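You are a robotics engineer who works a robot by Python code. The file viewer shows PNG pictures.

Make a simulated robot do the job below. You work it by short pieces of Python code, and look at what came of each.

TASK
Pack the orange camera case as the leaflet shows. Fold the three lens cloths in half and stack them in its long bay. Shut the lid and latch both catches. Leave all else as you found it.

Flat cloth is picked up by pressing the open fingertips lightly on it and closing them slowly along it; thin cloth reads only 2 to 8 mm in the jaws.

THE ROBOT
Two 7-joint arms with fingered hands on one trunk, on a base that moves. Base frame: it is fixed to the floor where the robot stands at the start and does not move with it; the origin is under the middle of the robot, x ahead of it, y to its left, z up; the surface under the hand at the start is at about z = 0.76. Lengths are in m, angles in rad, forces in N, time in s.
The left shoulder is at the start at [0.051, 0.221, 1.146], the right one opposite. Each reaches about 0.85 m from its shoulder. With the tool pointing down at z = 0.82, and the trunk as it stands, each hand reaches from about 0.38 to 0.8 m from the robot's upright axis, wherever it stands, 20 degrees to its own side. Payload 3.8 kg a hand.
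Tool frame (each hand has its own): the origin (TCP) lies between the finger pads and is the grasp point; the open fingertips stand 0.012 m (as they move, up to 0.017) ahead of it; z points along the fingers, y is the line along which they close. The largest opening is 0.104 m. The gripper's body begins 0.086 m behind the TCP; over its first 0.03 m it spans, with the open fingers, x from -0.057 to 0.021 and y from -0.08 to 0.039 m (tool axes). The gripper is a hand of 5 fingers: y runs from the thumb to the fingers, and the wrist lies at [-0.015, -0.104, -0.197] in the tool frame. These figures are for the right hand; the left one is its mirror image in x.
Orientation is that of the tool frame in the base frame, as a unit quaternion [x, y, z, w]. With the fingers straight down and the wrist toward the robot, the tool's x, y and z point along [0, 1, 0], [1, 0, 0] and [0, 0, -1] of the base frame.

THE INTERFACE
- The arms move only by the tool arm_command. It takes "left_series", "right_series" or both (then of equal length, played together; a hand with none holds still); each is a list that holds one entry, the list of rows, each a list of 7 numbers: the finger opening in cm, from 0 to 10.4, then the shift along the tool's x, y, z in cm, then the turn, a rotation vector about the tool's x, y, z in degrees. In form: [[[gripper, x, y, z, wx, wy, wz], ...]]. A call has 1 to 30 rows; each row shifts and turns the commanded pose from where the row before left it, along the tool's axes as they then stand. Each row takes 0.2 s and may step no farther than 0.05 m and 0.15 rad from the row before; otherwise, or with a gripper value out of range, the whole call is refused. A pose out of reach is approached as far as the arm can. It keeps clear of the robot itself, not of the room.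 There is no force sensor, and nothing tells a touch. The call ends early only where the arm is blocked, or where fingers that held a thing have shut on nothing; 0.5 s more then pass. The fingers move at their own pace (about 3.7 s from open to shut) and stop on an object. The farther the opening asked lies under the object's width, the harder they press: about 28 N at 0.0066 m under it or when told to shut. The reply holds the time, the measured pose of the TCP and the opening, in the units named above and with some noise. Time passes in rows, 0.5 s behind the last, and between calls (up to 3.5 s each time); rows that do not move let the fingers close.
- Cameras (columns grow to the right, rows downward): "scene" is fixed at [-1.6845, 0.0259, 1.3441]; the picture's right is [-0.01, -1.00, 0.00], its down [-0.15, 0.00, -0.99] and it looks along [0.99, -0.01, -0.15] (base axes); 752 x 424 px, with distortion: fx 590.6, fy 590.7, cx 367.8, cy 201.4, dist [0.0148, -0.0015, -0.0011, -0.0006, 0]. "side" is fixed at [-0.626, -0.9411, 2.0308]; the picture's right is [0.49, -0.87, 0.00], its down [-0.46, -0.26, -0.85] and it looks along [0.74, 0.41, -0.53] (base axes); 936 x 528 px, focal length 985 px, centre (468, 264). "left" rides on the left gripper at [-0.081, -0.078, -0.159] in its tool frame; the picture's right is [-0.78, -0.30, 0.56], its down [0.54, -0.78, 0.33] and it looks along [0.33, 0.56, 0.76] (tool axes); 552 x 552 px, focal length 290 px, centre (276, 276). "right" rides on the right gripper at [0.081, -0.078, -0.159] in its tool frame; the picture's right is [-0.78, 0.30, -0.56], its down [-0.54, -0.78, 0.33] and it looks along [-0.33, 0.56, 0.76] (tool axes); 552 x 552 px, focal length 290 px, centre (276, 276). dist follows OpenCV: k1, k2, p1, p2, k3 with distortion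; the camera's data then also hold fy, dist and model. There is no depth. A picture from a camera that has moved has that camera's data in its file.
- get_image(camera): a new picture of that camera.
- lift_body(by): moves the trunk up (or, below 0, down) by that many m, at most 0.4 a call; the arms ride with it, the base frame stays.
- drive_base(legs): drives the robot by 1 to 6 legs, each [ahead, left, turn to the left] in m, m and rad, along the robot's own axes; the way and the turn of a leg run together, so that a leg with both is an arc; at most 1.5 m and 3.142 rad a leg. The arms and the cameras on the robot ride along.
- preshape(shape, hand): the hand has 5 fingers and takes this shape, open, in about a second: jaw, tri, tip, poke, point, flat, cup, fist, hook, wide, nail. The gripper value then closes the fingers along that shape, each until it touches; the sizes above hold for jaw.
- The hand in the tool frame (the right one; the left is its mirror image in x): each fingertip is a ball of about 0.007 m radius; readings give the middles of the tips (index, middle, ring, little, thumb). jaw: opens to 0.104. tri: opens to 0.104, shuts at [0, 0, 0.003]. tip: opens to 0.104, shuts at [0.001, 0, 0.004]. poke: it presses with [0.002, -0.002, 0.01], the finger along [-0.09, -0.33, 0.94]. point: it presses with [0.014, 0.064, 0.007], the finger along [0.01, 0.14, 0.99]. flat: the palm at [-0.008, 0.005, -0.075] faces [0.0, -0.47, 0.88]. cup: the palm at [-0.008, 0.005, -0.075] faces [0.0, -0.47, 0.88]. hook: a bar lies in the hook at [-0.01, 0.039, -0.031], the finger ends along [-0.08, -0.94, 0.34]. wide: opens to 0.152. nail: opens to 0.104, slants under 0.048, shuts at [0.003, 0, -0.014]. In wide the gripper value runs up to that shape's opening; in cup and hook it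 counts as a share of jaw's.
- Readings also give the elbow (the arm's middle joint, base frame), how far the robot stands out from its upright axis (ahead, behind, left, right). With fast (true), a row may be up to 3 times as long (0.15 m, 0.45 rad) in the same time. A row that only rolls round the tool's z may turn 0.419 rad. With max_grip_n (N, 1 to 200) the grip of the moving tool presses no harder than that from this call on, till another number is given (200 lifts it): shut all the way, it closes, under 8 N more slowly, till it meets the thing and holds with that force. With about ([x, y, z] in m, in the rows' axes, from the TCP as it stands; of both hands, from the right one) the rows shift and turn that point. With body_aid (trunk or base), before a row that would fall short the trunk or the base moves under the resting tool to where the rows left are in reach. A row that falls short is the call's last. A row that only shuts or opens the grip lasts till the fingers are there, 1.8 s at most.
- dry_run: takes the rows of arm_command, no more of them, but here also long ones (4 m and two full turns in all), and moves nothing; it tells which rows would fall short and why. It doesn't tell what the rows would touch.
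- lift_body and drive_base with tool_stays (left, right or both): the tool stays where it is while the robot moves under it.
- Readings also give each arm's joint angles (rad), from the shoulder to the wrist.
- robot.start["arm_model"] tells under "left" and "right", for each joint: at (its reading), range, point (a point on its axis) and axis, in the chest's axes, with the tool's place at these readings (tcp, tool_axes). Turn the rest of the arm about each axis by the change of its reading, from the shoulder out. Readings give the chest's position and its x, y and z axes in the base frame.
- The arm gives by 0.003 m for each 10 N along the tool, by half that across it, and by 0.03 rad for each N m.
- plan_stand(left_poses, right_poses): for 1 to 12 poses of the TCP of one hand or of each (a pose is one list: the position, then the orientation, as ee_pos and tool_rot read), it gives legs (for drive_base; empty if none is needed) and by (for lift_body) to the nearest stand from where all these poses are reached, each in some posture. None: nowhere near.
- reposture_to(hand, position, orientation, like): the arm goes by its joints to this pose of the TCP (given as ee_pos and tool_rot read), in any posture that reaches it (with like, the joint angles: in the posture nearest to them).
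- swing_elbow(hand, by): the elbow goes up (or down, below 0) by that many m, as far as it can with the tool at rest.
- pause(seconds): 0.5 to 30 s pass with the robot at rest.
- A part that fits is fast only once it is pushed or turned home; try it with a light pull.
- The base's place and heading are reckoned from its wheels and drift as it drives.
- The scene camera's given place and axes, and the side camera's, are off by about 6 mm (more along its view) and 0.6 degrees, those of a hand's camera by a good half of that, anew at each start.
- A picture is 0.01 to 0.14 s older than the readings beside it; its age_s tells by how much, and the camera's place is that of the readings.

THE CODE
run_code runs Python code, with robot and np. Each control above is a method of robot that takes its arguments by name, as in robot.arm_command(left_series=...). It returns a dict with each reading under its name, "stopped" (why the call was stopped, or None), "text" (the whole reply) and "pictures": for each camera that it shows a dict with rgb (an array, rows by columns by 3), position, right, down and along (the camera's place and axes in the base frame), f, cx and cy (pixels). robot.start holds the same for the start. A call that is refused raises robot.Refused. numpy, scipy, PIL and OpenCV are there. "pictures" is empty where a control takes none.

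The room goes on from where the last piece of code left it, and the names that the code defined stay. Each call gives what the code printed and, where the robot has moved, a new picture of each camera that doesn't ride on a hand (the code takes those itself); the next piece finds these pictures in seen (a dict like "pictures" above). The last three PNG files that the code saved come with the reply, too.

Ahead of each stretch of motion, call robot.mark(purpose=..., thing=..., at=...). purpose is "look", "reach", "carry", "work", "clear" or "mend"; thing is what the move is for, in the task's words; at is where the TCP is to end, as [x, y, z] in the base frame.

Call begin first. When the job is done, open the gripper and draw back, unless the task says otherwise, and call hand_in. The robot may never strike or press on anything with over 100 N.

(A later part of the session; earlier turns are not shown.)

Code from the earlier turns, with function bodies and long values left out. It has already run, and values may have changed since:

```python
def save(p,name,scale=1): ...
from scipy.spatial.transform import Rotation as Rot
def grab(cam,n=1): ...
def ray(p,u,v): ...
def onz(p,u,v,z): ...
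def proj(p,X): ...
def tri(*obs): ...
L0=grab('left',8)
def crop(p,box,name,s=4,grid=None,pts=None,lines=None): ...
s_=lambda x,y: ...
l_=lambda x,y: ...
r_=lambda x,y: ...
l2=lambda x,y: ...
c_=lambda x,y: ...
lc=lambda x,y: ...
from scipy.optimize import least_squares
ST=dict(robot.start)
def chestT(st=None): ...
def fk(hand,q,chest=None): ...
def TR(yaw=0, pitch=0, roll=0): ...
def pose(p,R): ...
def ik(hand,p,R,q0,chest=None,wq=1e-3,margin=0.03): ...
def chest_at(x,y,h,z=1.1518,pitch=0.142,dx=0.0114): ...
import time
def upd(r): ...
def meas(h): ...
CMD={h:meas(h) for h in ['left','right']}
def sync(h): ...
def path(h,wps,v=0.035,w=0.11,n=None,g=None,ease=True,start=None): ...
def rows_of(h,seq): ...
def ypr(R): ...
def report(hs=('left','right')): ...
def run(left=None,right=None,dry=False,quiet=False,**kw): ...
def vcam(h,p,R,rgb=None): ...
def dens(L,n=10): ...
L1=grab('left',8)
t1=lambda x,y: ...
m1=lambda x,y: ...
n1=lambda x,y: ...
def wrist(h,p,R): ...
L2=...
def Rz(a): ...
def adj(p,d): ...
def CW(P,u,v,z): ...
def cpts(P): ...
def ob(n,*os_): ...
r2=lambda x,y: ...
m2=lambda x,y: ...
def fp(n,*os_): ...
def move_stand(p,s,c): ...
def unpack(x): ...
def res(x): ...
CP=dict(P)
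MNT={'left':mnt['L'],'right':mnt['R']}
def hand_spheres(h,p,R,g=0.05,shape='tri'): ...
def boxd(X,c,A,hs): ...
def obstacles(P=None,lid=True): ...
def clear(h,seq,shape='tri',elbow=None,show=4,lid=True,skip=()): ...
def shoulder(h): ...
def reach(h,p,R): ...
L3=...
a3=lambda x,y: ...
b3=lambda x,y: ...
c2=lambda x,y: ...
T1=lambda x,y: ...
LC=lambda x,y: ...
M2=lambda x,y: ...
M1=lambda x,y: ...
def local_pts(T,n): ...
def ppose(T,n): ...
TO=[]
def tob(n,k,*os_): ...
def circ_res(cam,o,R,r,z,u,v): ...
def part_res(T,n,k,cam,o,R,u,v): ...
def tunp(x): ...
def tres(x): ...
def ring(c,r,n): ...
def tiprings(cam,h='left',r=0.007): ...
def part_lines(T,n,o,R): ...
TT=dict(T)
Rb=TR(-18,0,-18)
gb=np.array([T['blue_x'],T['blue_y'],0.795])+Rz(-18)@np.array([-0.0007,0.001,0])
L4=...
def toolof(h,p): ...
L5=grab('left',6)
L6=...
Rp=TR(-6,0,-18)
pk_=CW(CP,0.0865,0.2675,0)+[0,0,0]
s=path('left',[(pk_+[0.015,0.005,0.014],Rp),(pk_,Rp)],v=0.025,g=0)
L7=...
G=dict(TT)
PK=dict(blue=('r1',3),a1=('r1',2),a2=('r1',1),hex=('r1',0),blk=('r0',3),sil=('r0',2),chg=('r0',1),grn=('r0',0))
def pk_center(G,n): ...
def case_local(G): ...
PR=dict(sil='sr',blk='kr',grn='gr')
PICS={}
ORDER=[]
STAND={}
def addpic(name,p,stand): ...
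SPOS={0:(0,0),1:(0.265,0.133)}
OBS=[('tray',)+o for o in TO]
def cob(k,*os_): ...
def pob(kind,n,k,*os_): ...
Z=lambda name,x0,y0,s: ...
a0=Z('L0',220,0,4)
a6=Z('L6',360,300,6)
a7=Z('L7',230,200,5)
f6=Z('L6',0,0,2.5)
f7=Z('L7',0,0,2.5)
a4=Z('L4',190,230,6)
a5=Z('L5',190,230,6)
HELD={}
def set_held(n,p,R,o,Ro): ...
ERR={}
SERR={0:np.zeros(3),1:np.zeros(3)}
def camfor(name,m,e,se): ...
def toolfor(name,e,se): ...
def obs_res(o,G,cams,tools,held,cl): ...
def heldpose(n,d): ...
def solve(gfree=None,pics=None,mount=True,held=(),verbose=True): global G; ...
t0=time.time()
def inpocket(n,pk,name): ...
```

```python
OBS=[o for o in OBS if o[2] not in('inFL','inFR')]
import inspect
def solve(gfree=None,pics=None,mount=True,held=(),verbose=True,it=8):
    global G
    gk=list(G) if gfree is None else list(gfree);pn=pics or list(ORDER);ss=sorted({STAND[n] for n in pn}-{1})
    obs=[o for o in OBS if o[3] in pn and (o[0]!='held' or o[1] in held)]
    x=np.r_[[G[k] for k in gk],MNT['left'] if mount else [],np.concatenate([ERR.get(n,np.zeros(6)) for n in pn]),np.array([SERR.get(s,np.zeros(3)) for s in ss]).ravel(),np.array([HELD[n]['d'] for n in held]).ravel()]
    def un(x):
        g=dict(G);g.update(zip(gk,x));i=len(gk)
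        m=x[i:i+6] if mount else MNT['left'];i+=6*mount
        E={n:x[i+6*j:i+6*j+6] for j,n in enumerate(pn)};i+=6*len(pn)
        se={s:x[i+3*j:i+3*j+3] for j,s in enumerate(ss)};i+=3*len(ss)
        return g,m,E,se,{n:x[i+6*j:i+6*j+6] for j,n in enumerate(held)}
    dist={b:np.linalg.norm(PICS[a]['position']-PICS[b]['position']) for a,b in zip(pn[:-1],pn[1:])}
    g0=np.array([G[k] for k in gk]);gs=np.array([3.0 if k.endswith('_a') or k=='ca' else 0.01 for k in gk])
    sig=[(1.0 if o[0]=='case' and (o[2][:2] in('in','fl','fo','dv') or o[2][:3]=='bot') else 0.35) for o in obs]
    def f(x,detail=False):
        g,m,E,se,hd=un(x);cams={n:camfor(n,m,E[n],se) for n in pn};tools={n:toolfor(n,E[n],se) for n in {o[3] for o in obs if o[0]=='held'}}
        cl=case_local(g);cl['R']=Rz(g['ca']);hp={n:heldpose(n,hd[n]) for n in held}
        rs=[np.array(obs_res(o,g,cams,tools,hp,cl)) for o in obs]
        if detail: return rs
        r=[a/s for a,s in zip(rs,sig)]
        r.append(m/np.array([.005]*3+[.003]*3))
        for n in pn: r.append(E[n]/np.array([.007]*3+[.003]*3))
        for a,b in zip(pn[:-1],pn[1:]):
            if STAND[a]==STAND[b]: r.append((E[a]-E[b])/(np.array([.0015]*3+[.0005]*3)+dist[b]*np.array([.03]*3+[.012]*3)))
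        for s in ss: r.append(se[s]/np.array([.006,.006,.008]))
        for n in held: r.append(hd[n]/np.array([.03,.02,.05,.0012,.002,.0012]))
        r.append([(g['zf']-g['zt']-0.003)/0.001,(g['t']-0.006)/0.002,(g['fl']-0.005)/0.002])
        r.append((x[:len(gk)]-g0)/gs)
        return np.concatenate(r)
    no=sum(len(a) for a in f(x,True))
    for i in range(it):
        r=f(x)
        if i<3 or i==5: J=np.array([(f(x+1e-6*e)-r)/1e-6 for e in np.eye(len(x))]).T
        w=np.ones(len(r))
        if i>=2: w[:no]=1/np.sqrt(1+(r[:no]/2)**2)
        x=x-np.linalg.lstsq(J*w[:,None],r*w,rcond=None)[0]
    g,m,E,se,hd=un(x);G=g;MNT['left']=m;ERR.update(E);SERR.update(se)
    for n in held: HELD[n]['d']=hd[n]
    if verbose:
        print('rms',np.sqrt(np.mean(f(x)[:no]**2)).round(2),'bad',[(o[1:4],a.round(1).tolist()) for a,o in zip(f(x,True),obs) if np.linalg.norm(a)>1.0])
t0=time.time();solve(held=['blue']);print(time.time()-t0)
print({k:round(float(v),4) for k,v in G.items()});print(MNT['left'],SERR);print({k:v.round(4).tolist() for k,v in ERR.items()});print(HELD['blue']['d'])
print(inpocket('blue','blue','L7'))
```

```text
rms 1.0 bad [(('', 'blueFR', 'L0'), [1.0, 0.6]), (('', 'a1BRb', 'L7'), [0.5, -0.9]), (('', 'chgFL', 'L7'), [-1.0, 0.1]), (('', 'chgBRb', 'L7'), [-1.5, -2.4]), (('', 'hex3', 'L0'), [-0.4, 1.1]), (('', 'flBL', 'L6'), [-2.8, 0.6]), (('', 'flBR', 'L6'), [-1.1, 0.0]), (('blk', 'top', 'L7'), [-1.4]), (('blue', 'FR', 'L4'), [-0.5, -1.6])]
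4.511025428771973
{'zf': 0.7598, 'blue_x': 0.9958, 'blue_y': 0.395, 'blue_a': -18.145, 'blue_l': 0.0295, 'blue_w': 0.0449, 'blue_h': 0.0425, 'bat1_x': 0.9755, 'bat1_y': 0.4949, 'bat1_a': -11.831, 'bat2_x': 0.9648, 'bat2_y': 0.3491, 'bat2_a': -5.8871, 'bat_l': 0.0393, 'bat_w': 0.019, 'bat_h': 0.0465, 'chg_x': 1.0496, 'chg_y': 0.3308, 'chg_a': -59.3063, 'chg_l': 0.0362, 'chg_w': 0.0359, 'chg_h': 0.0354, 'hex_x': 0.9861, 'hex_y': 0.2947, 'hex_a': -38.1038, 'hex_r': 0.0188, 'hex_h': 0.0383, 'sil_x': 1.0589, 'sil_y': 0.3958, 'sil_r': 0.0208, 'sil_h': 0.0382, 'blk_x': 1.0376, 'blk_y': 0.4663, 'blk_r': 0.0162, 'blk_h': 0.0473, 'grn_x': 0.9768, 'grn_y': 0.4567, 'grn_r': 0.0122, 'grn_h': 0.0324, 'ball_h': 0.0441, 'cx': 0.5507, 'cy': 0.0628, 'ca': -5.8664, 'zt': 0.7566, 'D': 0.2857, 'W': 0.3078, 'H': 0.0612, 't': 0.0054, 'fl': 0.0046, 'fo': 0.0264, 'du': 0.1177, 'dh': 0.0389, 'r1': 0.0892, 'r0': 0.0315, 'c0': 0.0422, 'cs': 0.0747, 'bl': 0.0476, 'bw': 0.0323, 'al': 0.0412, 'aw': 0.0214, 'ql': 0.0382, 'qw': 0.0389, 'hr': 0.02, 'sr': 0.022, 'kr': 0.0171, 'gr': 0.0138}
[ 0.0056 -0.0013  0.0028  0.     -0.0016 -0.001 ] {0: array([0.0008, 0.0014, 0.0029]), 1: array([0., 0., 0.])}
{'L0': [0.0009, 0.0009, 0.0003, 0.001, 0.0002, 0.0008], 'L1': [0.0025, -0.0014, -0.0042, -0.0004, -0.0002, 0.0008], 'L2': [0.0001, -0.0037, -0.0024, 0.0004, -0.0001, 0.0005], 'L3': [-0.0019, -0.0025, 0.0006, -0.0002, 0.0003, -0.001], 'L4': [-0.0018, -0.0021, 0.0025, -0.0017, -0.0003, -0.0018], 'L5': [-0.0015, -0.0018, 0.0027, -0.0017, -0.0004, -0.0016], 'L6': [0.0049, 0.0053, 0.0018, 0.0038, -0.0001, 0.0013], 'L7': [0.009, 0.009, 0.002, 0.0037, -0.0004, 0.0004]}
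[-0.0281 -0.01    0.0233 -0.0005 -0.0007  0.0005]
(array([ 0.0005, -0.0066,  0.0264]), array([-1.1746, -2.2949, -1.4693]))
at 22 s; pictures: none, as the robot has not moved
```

```python
def resid(name,kind,n):
    cams={name:camfor(name,MNT['left'],ERR[name],SERR)};cl=case_local(G);cl['R']=Rz(G['ca'])
    return {o[2]:np.array(obs_res(o,G,cams,None,None,cl)) for o in OBS if o[0]==kind and o[1]==n and o[3]==name}
bias=resid('L4','tray','blue');print(bias)
OBS=[(o[:4]+(o[4]+bias[o[2]][0],o[5]+bias[o[2]][1]) if o[0]=='held' else o) for o in OBS]
set_held('blue',*toolfor('L5',ERR['L5'],SERR),*ppose(G,'blue'))
solve(gfree=[],held=['blue'],mount=False,it=5);print(HELD['blue']['d'])
o,e=inpocket('blue','blue','L7');print(o,e)
def correct(n,pk,name,height,rot=(1,1,1),yaw0=0.0):
    """commanded pose that puts the held part's bottom centre over the pocket, height above the foam"""
    p,R=toolfor(name,ERR[name],SERR);ho,hR=heldpose(n,HELD[n]['d']);A=Rz(G['ca'])
    e=Rot.from_matrix(A.T@R@hR).as_euler('xyz',degrees=True);e[2]=(e[2]-yaw0+180)%360-180
    Ecur=Rot.from_matrix(A.T@R@hR).as_euler('xyz',degrees=True);Enew=Ecur-e*np.array(rot)
    dR=(A@Rot.from_euler('xyz',Enew,degrees=True).as_matrix())@(R@hR).T
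    tgt=CW(G,*(pk_center(G,pk)+[0,0,height]));pn=tgt-dR@R@ho
    cp,cR=CMD['left'];Q=cR@R.T
    return cp+Q@(pn-p),Q@dR@R
pn,Rn=correct('blue','blue','L7',0.005);print(pn,ypr(Rn))
s=path('left',[(pn+[0,0,0.012],Rn),(pn,Rn)],v=0.01,g=0)
run(s);L8=grab('left',6);addpic('L8',L8,1)
crop(L8,(230,200,552,500),'b.png',5,grid=20)
```

```text
{'BL': array([-0.1384, -0.3164]), 'BR': array([-0.6814,  0.0996]), 'FR': array([-0.5037, -1.6376]), 'FRb': array([0.1185, 0.3581]), 'c': array([0.5514, 0.1022])}
rms 1.01 bad [(('', 'blueFR', 'L0'), [1.0, 0.6]), (('', 'a1BRb', 'L7'), [0.5, -0.9]), (('', 'chgFL', 'L7'), [-1.0, 0.1]), (('', 'chgBRb', 'L7'), [-1.5, -2.4]), (('', 'hex3', 'L0'), [-0.4, 1.1]), (('', 'flBL', 'L6'), [-2.8, 0.6]), (('', 'flBR', 'L6'), [-1.1, 0.0]), (('blk', 'top', 'L7'), [-1.3]), (('blue', 'FR', 'L4'), [-0.5, -1.6])]
[-0.0078 -0.005   0.0018  0.0007 -0.0009  0.0007]
[ 0.0001 -0.0064  0.0257] [-1.1009 -0.8473 -0.8347]
[0.6677 0.3264 0.8293] [ -5.1484  -0.8379 -16.8924]
NOTE ["left joints allow a turn about the tool's z of: [3.665, -1.745]"]
left pos [0.6678 0.3262 0.83  ] ypr [ -5.3  -0.7 -16.8] err [ 0.1 -0.2  0.7] [-0.1  0.1  0.2] grip 0.0275 q [-0.46  0.46  0.19  2.23  0.6  -1.04  0.3 ] elbow [0.2562, 0.495, 0.991]
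t 22.7 base [0.2647, 0.1327, -0.173] chest [0.2573, 0.1341, 1.2332] stopped None
at 23 s; pictures: scene, side, b.png
```

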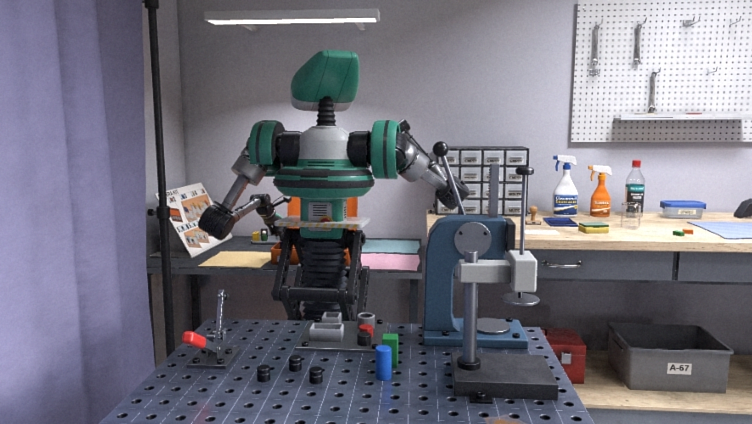

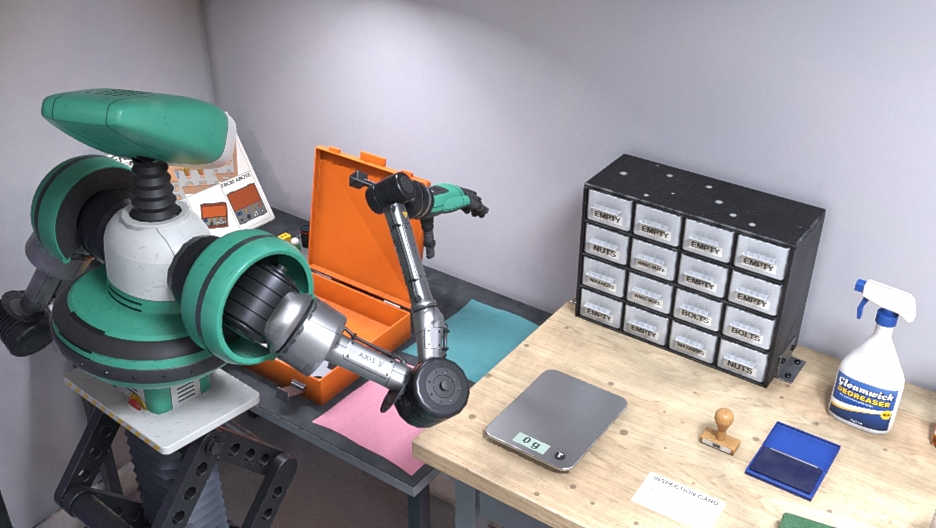

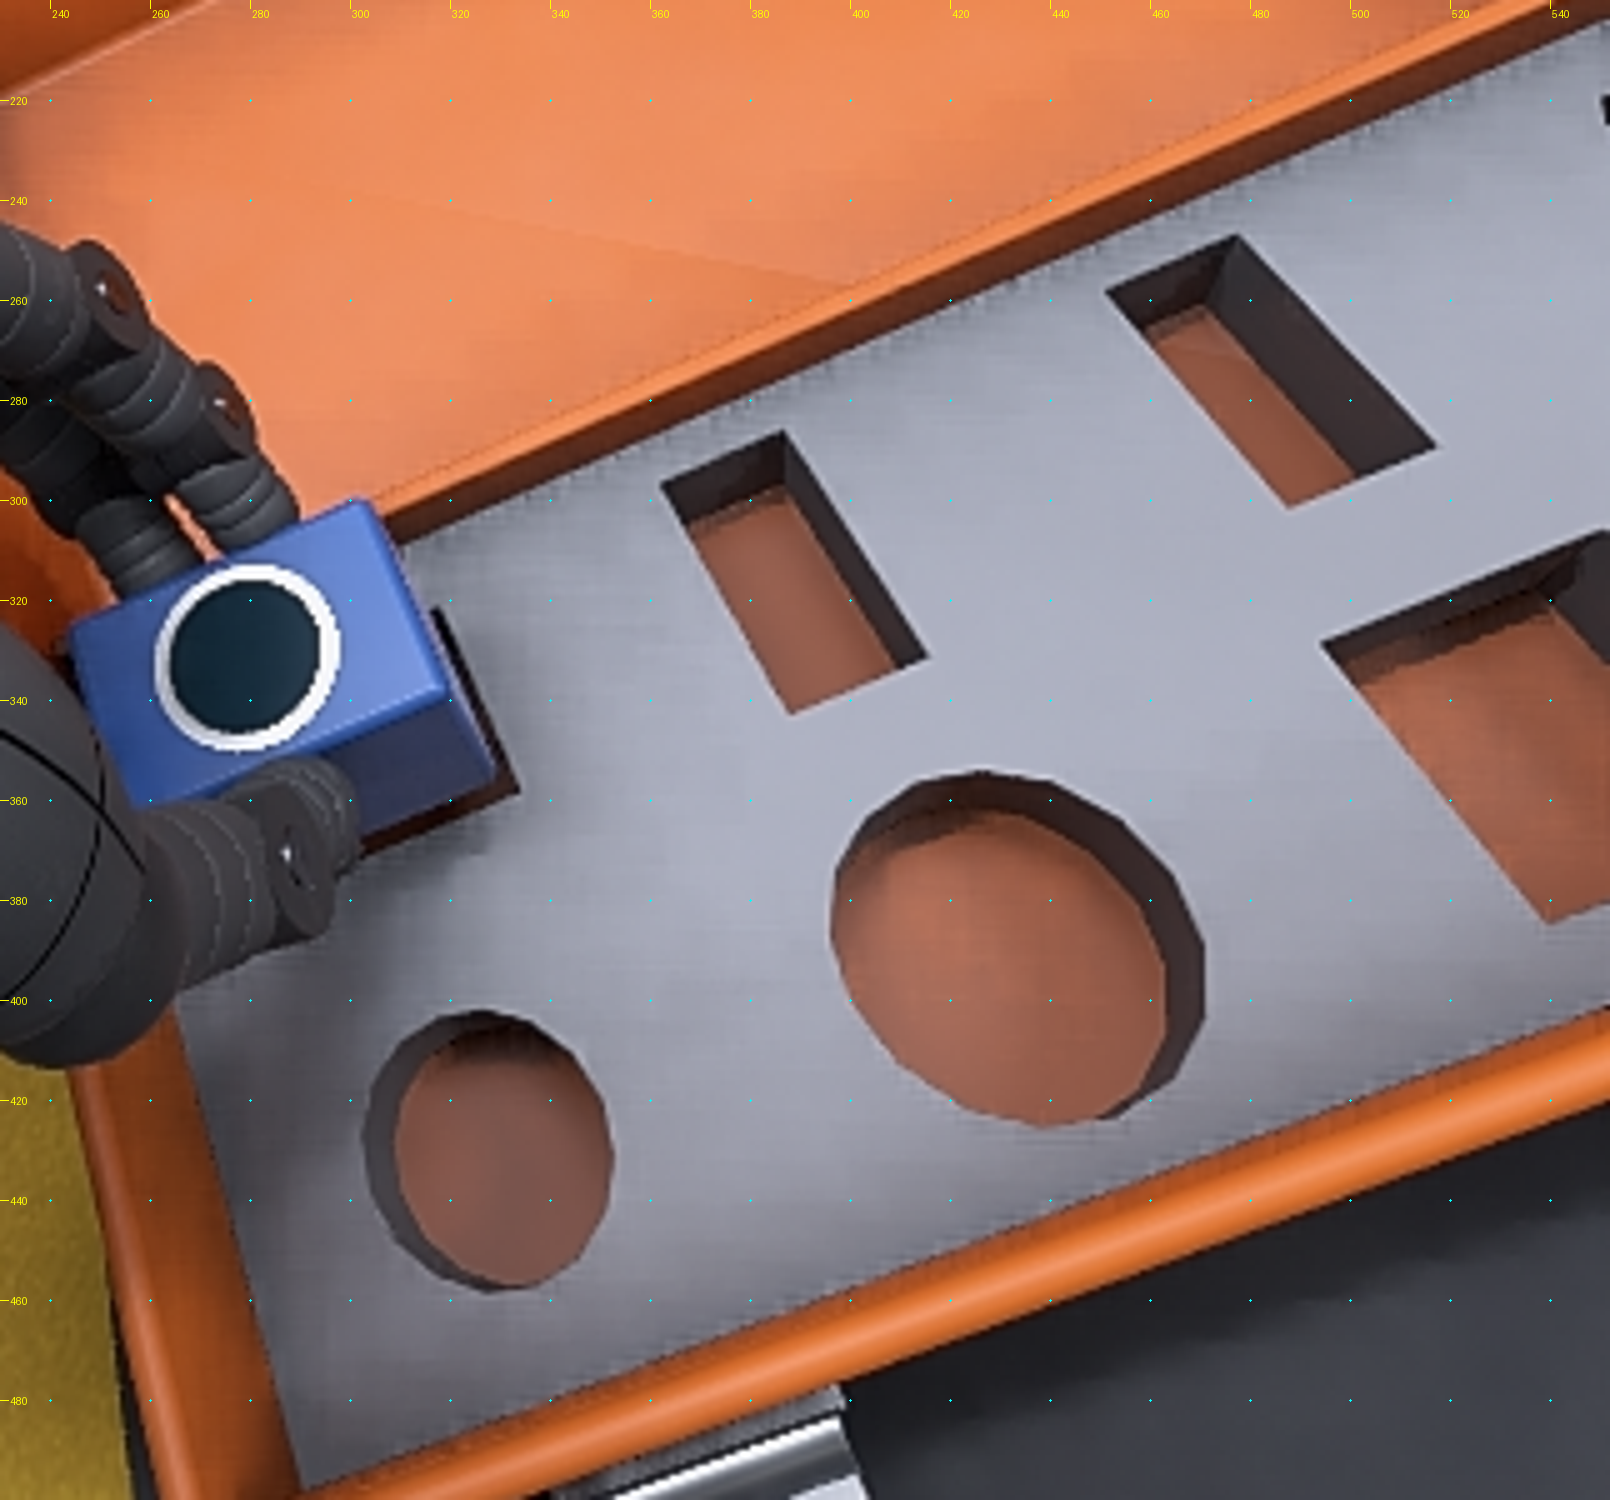

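```python
a8=Z('L8',230,200,5)
cob('blueBR',a8(439,606));cob('blueFR',a8(522,792));cob('a1BL',a8(659,483));cob('a1BR',a8(785,429));cob('a1FR',a8(930,658));cob('a1FL',a8(792,716));cob('a2BL',a8(1103,290));cob('a2BR',a8(1240,233));cob('a2FR',a8(1439,446));cob('a2FL',a8(1291,511));cob('chgBL',a8(1319,643));cob('chgFL',a8(1551,926))
pob('pocket','blk','top',a8(362,1150),a8(485,1009),a8(615,1160),a8(500,1294));pob('pocket','sil','top',a8(829,925),a8(985,770),a8(1206,985),a8(1050,1128))
OBS=[o for o in OBS if o[2]!='chgBRb']
solve(held=['blue'],it=5);print({k:round(float(G[k]),4) for k in ['fo','zt','zf','bl','bw','al','aw','cs','blue_l','blue_w','blue_h']})
print(inpocket('blue','blue','L8'),correct('blue','blue','L8',0.005)[0]-CMD['left'][0])
```

```text
rms 0.91 bad [(('', 'blueFR', 'L0'), [0.9, 0.7]), (('', 'hex3', 'L0'), [-0.3, 1.1]), (('', 'flBL', 'L6'), [-2.7, 0.6]), (('', 'flBR', 'L6'), [-1.2, 0.1]), (('blk', 'top', 'L7'), [-1.4]), (('blue', 'FR', 'L4'), [-0.5, -1.6])]
{'fo': 0.0266, 'zt': 0.7574, 'zf': 0.7606, 'bl': 0.0475, 'bw': 0.0323, 'al': 0.0413, 'aw': 0.0214, 'cs': 0.0747, 'blue_l': 0.0294, 'blue_w': 0.0448, 'blue_h': 0.0425}
(array([0.001 , 0.0011, 0.0049]), array([ 0.295 , -0.0242,  0.1415])) [-0.0011 -0.0008  0.0001]
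at 23 s; pictures: none, as the robot has not moved
```

```python
pn,Rn=correct('blue','blue','L8',0.004,rot=(0,0,0))
s=[(pn+[0,0,z],Rn,0) for z in [0,-0.003,-0.006,-0.009,-0.012,-0.015]]
run(s);L9=grab('left',4)
crop(L9,(230,260,430,440),'b.png',6,grid=20)
```

```text
NOTE ["left joints allow a turn about the tool's z of: [3.665, -1.396]"]
left pos [0.666  0.3254 0.814 ] ypr [ -5.2  -0.5 -16.8] err [-0.6 -0.   0.6] [-0.3  0.1  0.1] grip 0.0272 q [-0.47  0.44  0.17  2.2   0.59 -1.    0.28] elbow [0.2519, 0.4921, 0.99]
t 24.2 base [0.2648, 0.1327, -0.173] chest [0.2574, 0.1342, 1.2332] stopped None
at 24 s; pictures: scene, side, b.png
```

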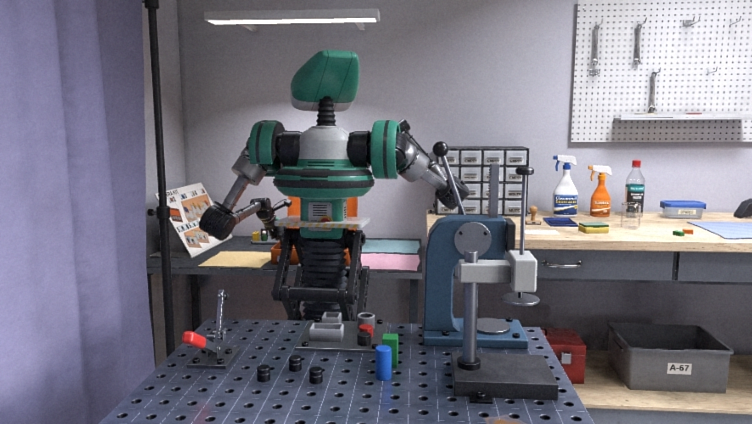

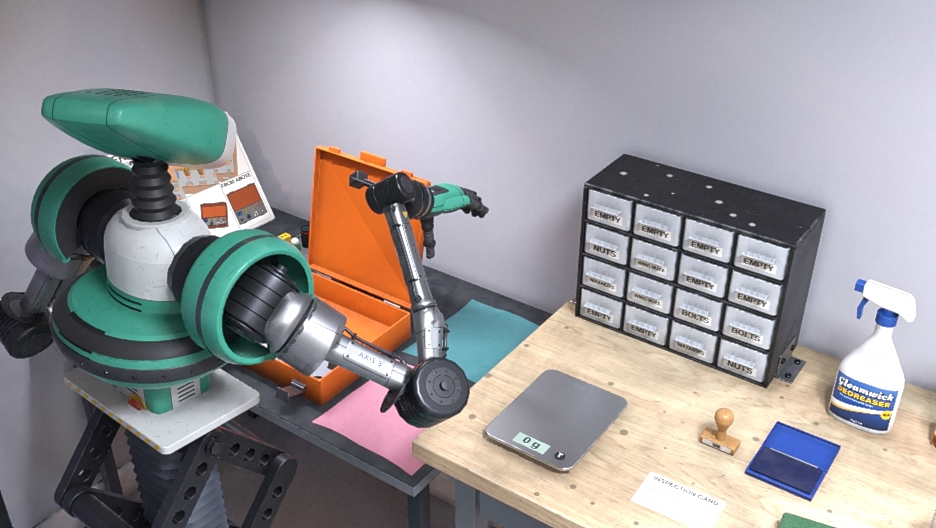

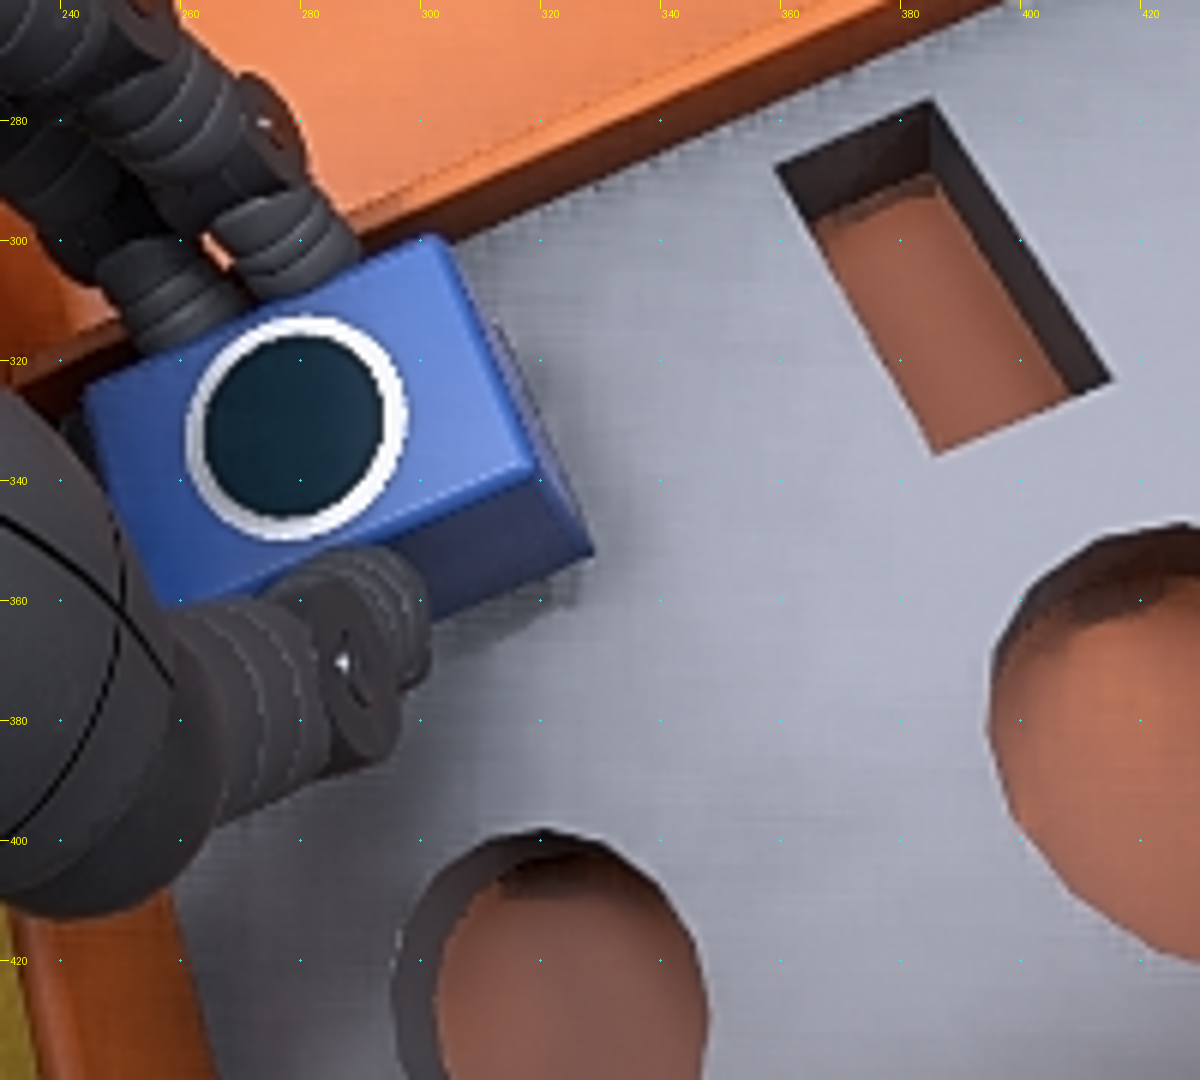

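```python
p,R=CMD['left']
robot.mark(purpose='clear',thing='blue camera body',at=(p+[0,0,0.04]).tolist())
s=[(p,R,3.7),(p+[0,0,0.004],R,3.7),(p+[0,0,0.02],R,4.2),(p+[0.002,0.002,0.04],R,4.9)]
run(s);L10=grab('left',4)
c=camfor('L8',MNT['left'],ERR['L8'],SERR)
def camnow(p,like): return adj(p,MNT['left']+ERR[like]) if STAND[like]==1 else move_stand(adj(p,MNT['left']+ERR[like]),SERR[STAND[like]],SPOS[STAND[like]])
def seated(n,pk,yaw=0): return part_lines(G,n,CW(G,*(pk_center(G,pk)*[1,1,0]+[0,0,G['fl']])),Rz(G['ca']+yaw))
c=camnow(L10,'L8');crop(c,(230,260,430,440),'b.png',6,grid=20,lines=seated('blue','blue')[:1])
CP.update({k:G[k] for k in ['cx','cy','ca','zt','D','W','H','du','dh']})
R1_=TR(G['bat1_a'],0,10);g1=np.array([G['bat1_x'],G['bat1_y'],G['zf']+G['bat_h']-0.005])
print(reach('left',g1,R1_))
s=path('left',[((0.72,0.39,0.885),TR(-8,0,-10)),((0.86,0.485,0.885),TR(-10,0,4)),(g1+[0,0,0.035],R1_),(g1,R1_)],v=0.035,g=4.9)
clear('left',s);run(s,dry=True)
```

```text
NOTE ["left joints allow a turn about the tool's z of: [3.665, -1.396]"]
left pos [0.6682 0.3272 0.8541] ypr [ -5.2  -0.5 -16.8] err [-0.4 -0.2  0.7] [-0.3  0.1  0.1] grip 0.0479 q [-0.45  0.48  0.22  2.29  0.62 -1.11  0.33] elbow [0.2601, 0.5001, 0.993]
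t 26.3 base [0.2647, 0.1327, -0.173] chest [0.2572, 0.1342, 1.2332] stopped None
0.602
clear: [('wL', np.float64(0.03), 'finger', 0), ('lid', np.float64(0.043), 'cam', 13), ('div', np.float64(0.052), 'finger', 0), ('wF', np.float64(0.066), 'thumb', 0)]
DRY 14 rows: every row is in reach
at 26 s; pictures: scene, side, b.png
```

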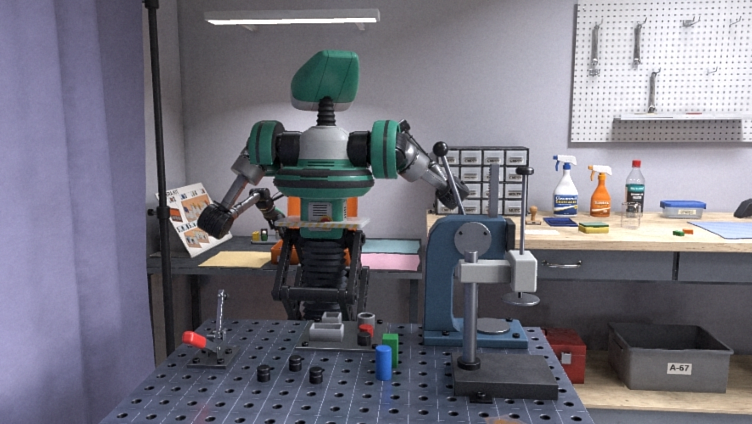

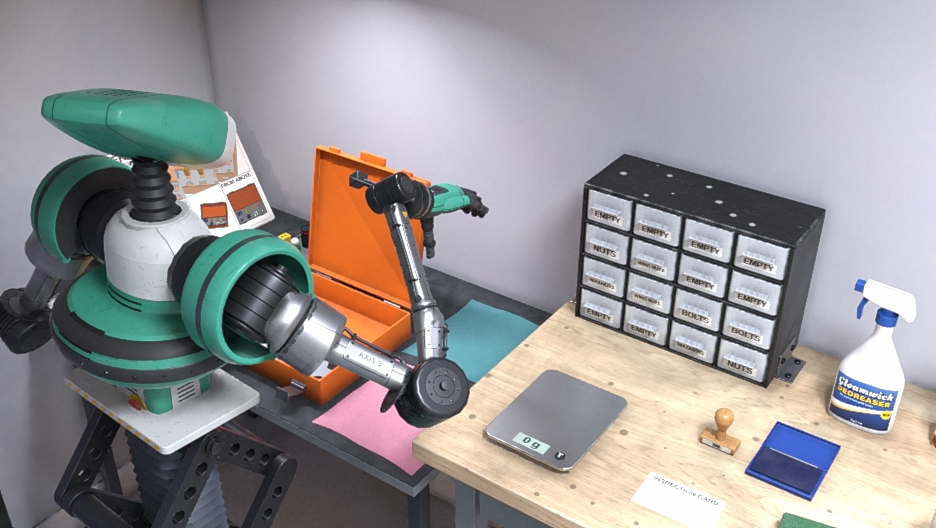

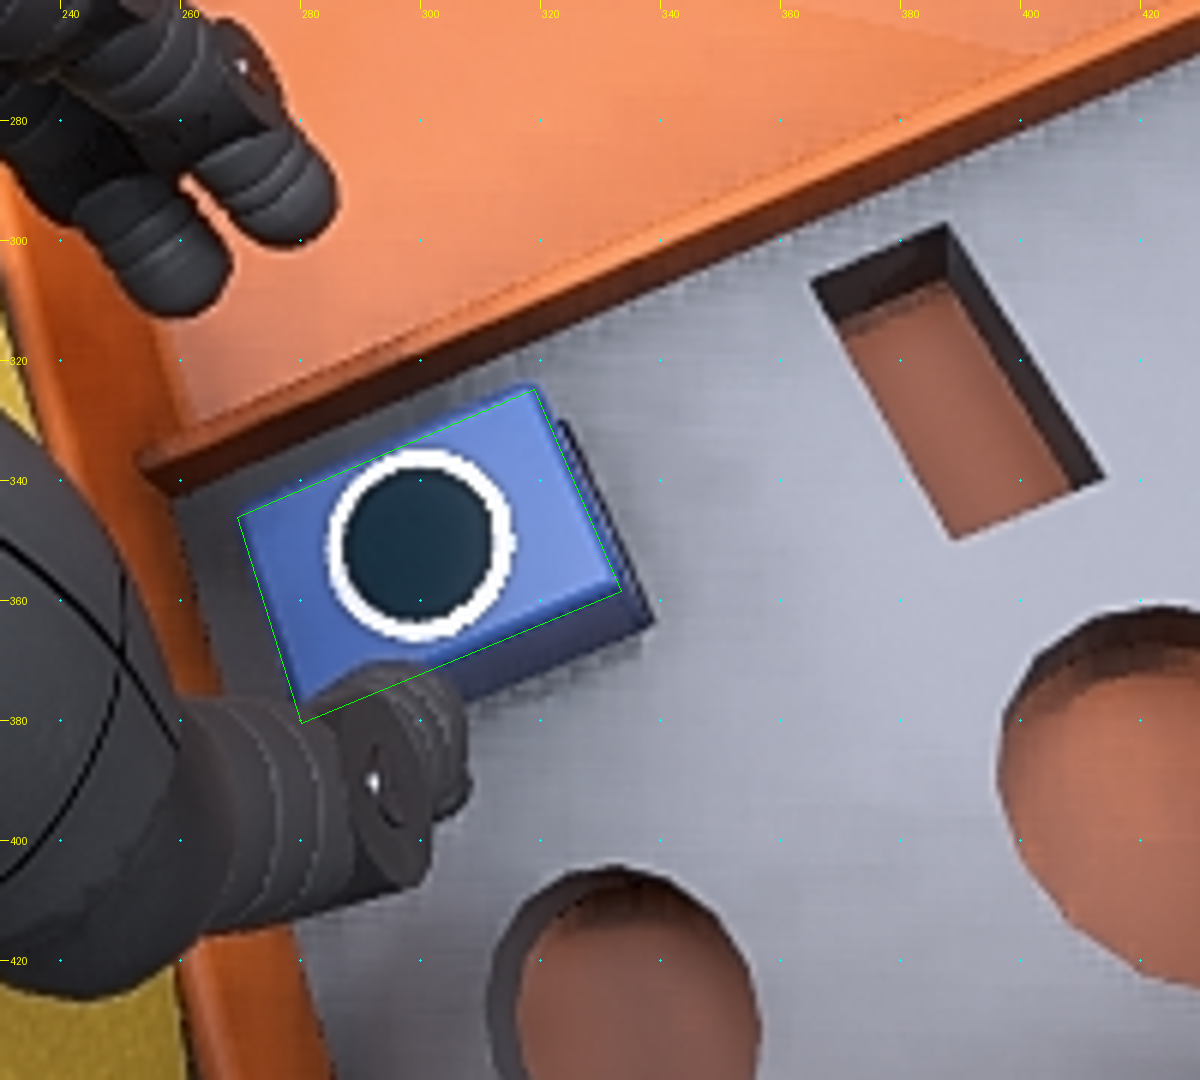

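```python
cm=adj(L10,MNT['left']);p,R=toolof('left',L10)
print(ST['left_fingertips'],[proj(cm,p+R@np.array(t)) for t in [(-0.0088,0.031,0.0042),(0.0092,0.031,0.004)]])
robot.mark(purpose='reach',thing='yellow battery',at=g1.tolist())
s=path('left',[((0.72,0.39,0.885),TR(-8,0,-10)),((0.86,0.485,0.885),TR(-10,0,4)),(g1+[0,0,0.035],R1_)],v=0.035,g=5.0)
run(s);L11=grab('left',6);addpic('L11',L11,1)
c=camnow(L11,'L3');LEFT=['bat1','bat2','chg','hex','sil','blk','grn']
crop(c,(230,160,500,420),'a.png',5.5,grid=20,pts=[ppose(G,n)[0]+ppose(G,n)[1]@local_pts(G,n)['c'] for n in LEFT])
```

```text
[[-0.0088, 0.0307, 0.0048], [0.0085, 0.031, 0.0036], [0.0245, -0.0072, -0.0558], [0.0368, -0.0082, -0.0614], [0.0014, -0.0315, 0.0036]] [array([276.9175, 290.4328]), array([258.0228, 302.9601])]
NOTE ["left joints allow a turn about the tool's z of: [0.349, -1.396]"]
left pos [0.974  0.4946 0.838 ] ypr [-12.   -0.2  10.1] err [-1.2  0.1  1. ] [0.2 0.1 0.1] grip 0.0496 q [ 0.77  0.59 -0.24  0.86  0.61 -0.9  -0.31] elbow [0.5409, 0.4679, 1.062]
t 29.4 base [0.2647, 0.1327, -0.173] chest [0.2575, 0.134, 1.2332] stopped None
at 29 s; pictures: scene, side, a.png
```

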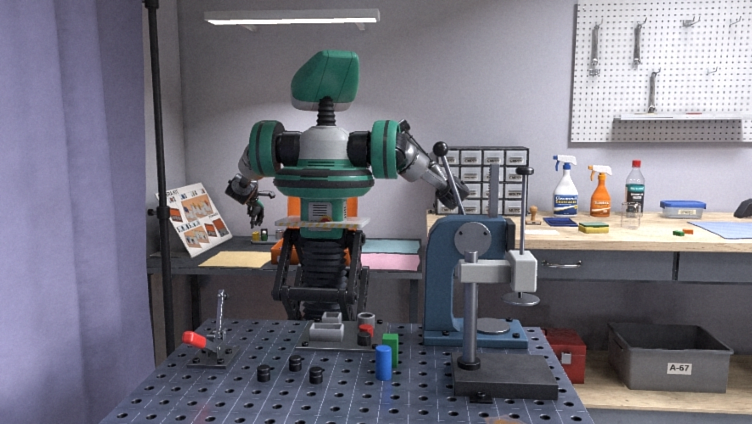

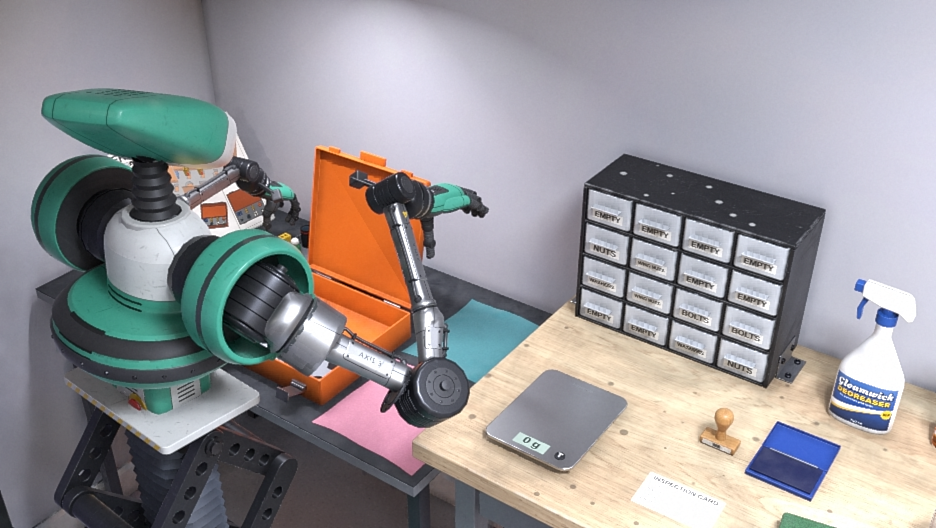

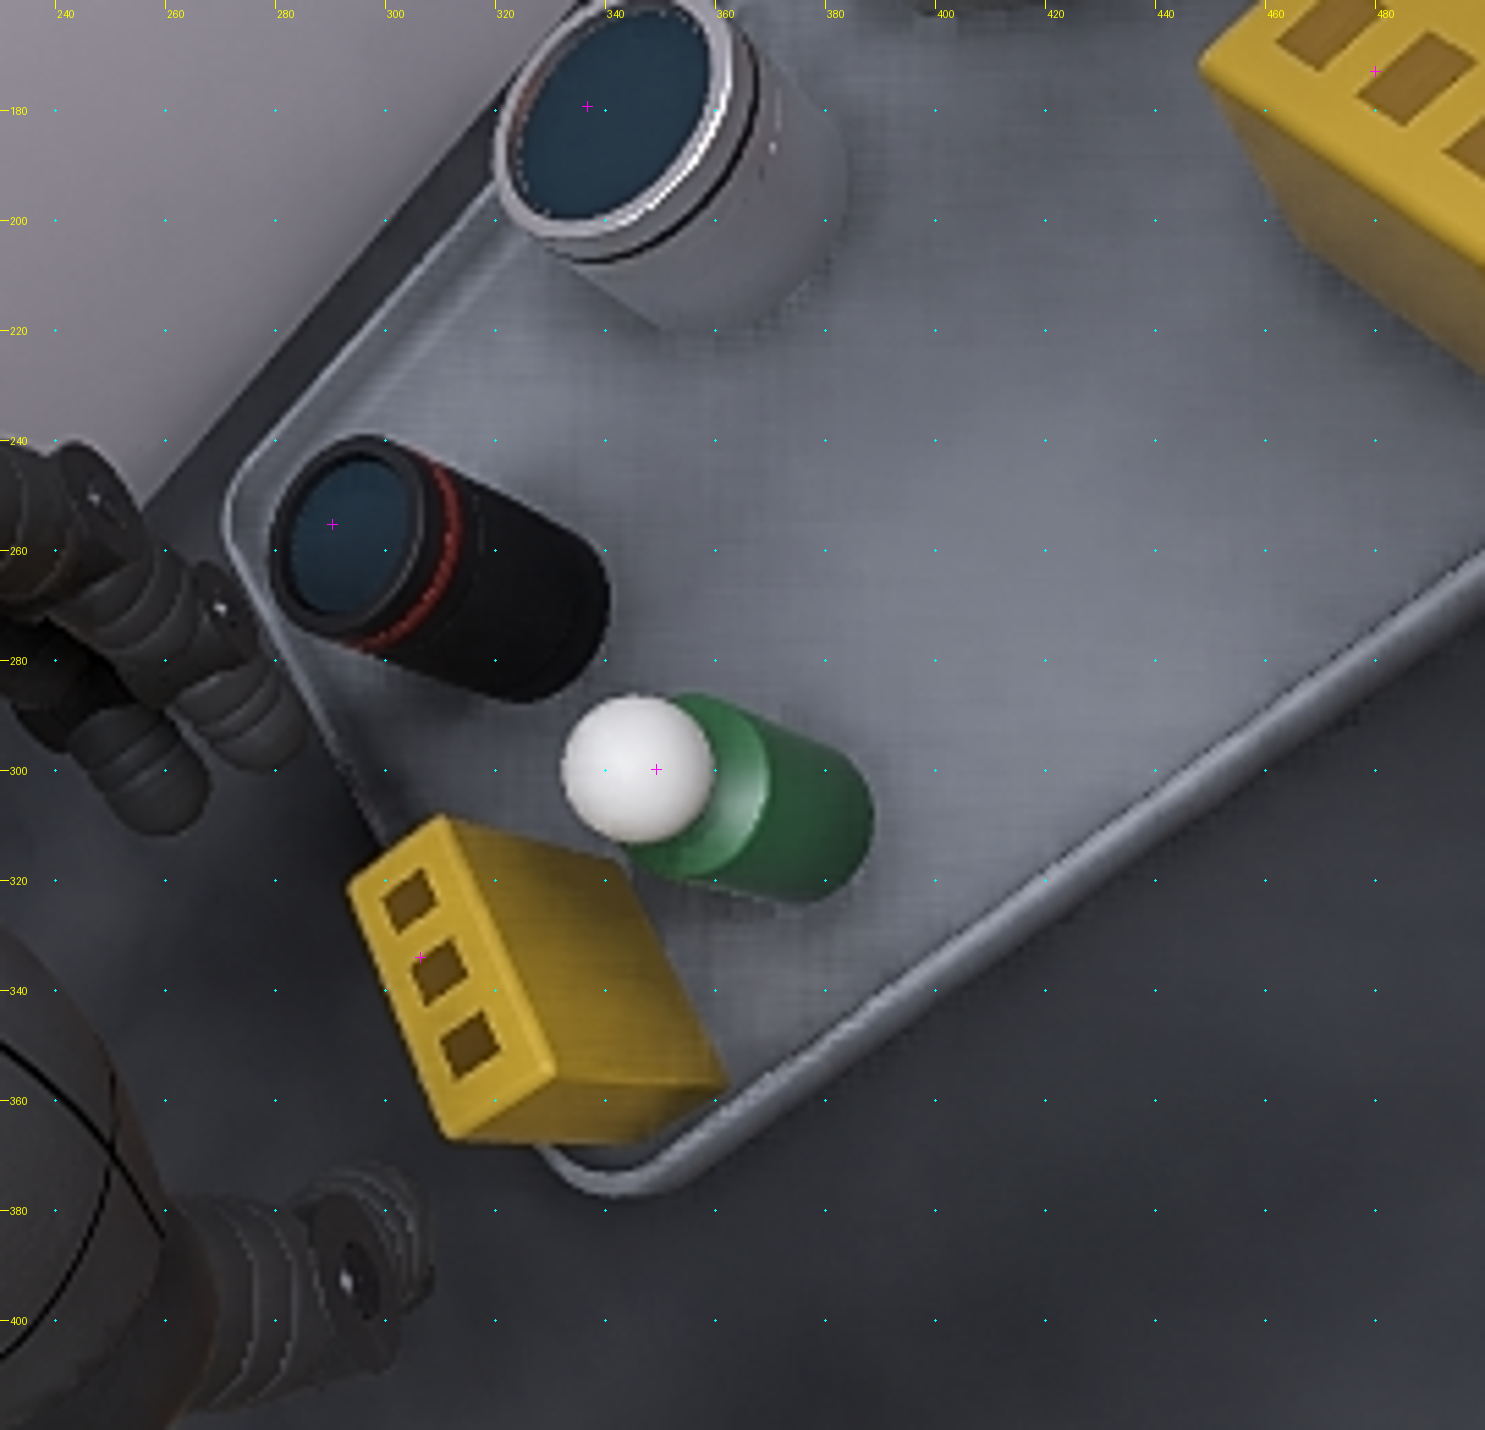

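```python
_obs_res0=obs_res
def obs_res(o,G,cams,tools,held,cl):
    if o[0]=='tool':
        cam=cams[o[3]];p,R=toolof('left',PICS[o[3]]);c=adj(PICS[o[3]],MCUR[0]);return list((proj(c,p+R@np.array(o[1]))-[o[4],o[5]])*0.6)
    return _obs_res0(o,G,cams,tools,held,cl)
MCUR=[MNT['left']]
def camfor(name,m,e,se):
    MCUR[0]=m
    q=adj(PICS[name],m+e);s=STAND[name]
    return move_stand(q,se[s],SPOS[s]) if s!=1 else q
OBS+=[('tool',(-0.0088,0.031,0.0042),'tip','L11',278.5,292.0),('tool',(0.0092,0.031,0.004),'tip','L11',259.5,304.0),('tool',(-0.0088,0.0318,0.0042),'tip','L11',277.6,291.3),('tool',(0.0092,0.0318,0.004),'tip','L11',259.1,302.9)]
a=Z('L11',230,160,5.5)
pob('tray','bat1','BL',a(345,886));pob('tray','bat1','BR',a(444,812));pob('tray','bat1','FR',a(556,1076));pob('tray','bat1','FL',a(448,1141));pob('tray','bat1','FRb',a(730,1086));pob('tray','bat1','BRb',a(619,860));pob('tray','bat1','c',a(439,972))
pob('tray','grn','ball',a(637,768));pob('tray','grn','bot',a(875,820),a(800,904),a(848,762));pob('tray','grn','top',a(769,780),a(690,877),a(700,693))
pob('tray','blk','top',a(268,555),a(365,434),a(432,520),a(330,638));pob('tray','blk','bot',a(611,600),a(520,704),a(585,670));pob('tray','bat2','BL',a(1196,64));pob('tray','bat2','c',a(1417,78));pob('tray','bat2','BLb',a(1305,246))
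pob('tray','sil','top',a(494,150),a(575,242),a(737,70))
solve(held=['blue'],it=6);print(MNT['left'],ERR['L11'])
def to_cmd(name,p,R):
    """a true pose -> the pose to command, near picture name's posture"""
    tp,tR=toolfor(name,ERR[name],SERR);rp,rR=toolof('left',PICS[name]);Q=rR@tR.T
    return rp+Q@(np.array(p)-tp),Q@R
def gpose(n,yaw,roll,depth,pitch=0,off=(0,0)):
    k='bat' if n.startswith('bat') else n
    R=TR(yaw,pitch,roll);c=np.array([G[n+'_x'],G[n+'_y'],G['zf']+G[k+'_h']-depth])+Rz(yaw)@np.array([off[0],off[1],0])
    return c-R@np.array([0.0002,0,0.0035]),R
gp,gR=gpose('bat1',G['bat1_a'],10,0.009);cp,cR=to_cmd('L11',gp,gR);print(gp,cp,ypr(cR),reach('left',cp,cR),{k:round(G[k],4) for k in G if k.startswith(('bat','zf','sil_x','sil_y'))})
```

```text
rms 0.98 bad [(('', 'blueFR', 'L0'), [0.9, 0.7]), (('', 'hex3', 'L0'), [-0.3, 1.1]), (('', 'flBL', 'L6'), [-2.8, 0.6]), (('', 'flBR', 'L6'), [-1.2, 0.0]), (('blk', 'top', 'L7'), [-1.4]), (('blue', 'FR', 'L4'), [-0.5, -1.7]), (('bat2', 'BLb', 'L11'), [-1.9, -1.8])]
[ 0.0068  0.0003  0.0039 -0.0006 -0.0029 -0.0011] [ 0.0015 -0.001  -0.0002 -0.0032  0.0003  0.001 ]
[0.9755 0.4935 0.8018] [0.9734 0.4912 0.8003] [-11.9386  -0.0948   9.9878] 0.6 {'zf': np.float64(0.7609), 'bat1_x': np.float64(0.9757), 'bat1_y': np.float64(0.4943), 'bat1_a': np.float64(-11.9787), 'bat2_x': np.float64(0.9647), 'bat2_y': np.float64(0.3489), 'bat2_a': np.float64(-5.9288), 'bat_l': np.float64(0.039), 'bat_w': np.float64(0.019), 'bat_h': np.float64(0.0465), 'sil_x': np.float64(1.0587), 'sil_y': np.float64(0.3953)}
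at 29 s; pictures: none, as the robot has not moved
```

```python
cp=cp+[0.0006,0,-0.0005]
s=path('left',[(cp+[0,0,0.012],cR),(cp,cR)],v=0.014,g=4.9)
run(s);L12=grab('left',6);addpic('L12',L12,1);ERR['L12']=ERR['L11'].copy()
c=camnow(L12,'L11')
crop(c,(230,250,400,400),'a.png',8,grid=20,lines=tiprings(c)+part_lines(G,'bat1',*ppose(G,'bat1')))
p,R=toolfor('L12',ERR['L12'],SERR);print((ppose(G,'bat1')[0]+[0,0,G['bat_h']]-(p+R@np.array([0,0,0.0035])))@Rz(G['bat1_a']))
```

```text
NOTE ["left joints allow a turn about the tool's z of: [0.349, -1.222]"]
left pos [0.9731 0.4904 0.8007] ypr [-11.8  -0.1  10.1] err [-0.9 -0.8  0.9] [-0.   0.1 -0.1] grip 0.0496 q [ 0.78  0.54 -0.25  0.74  0.61 -0.8  -0.35] elbow [0.5462, 0.4551, 1.0589]
t 30.7 base [0.2647, 0.1327, -0.173] chest [0.2575, 0.1341, 1.2332] stopped None
[-0.0001  0.0013  0.0083]
at 31 s; pictures: scene, side, a.png
```

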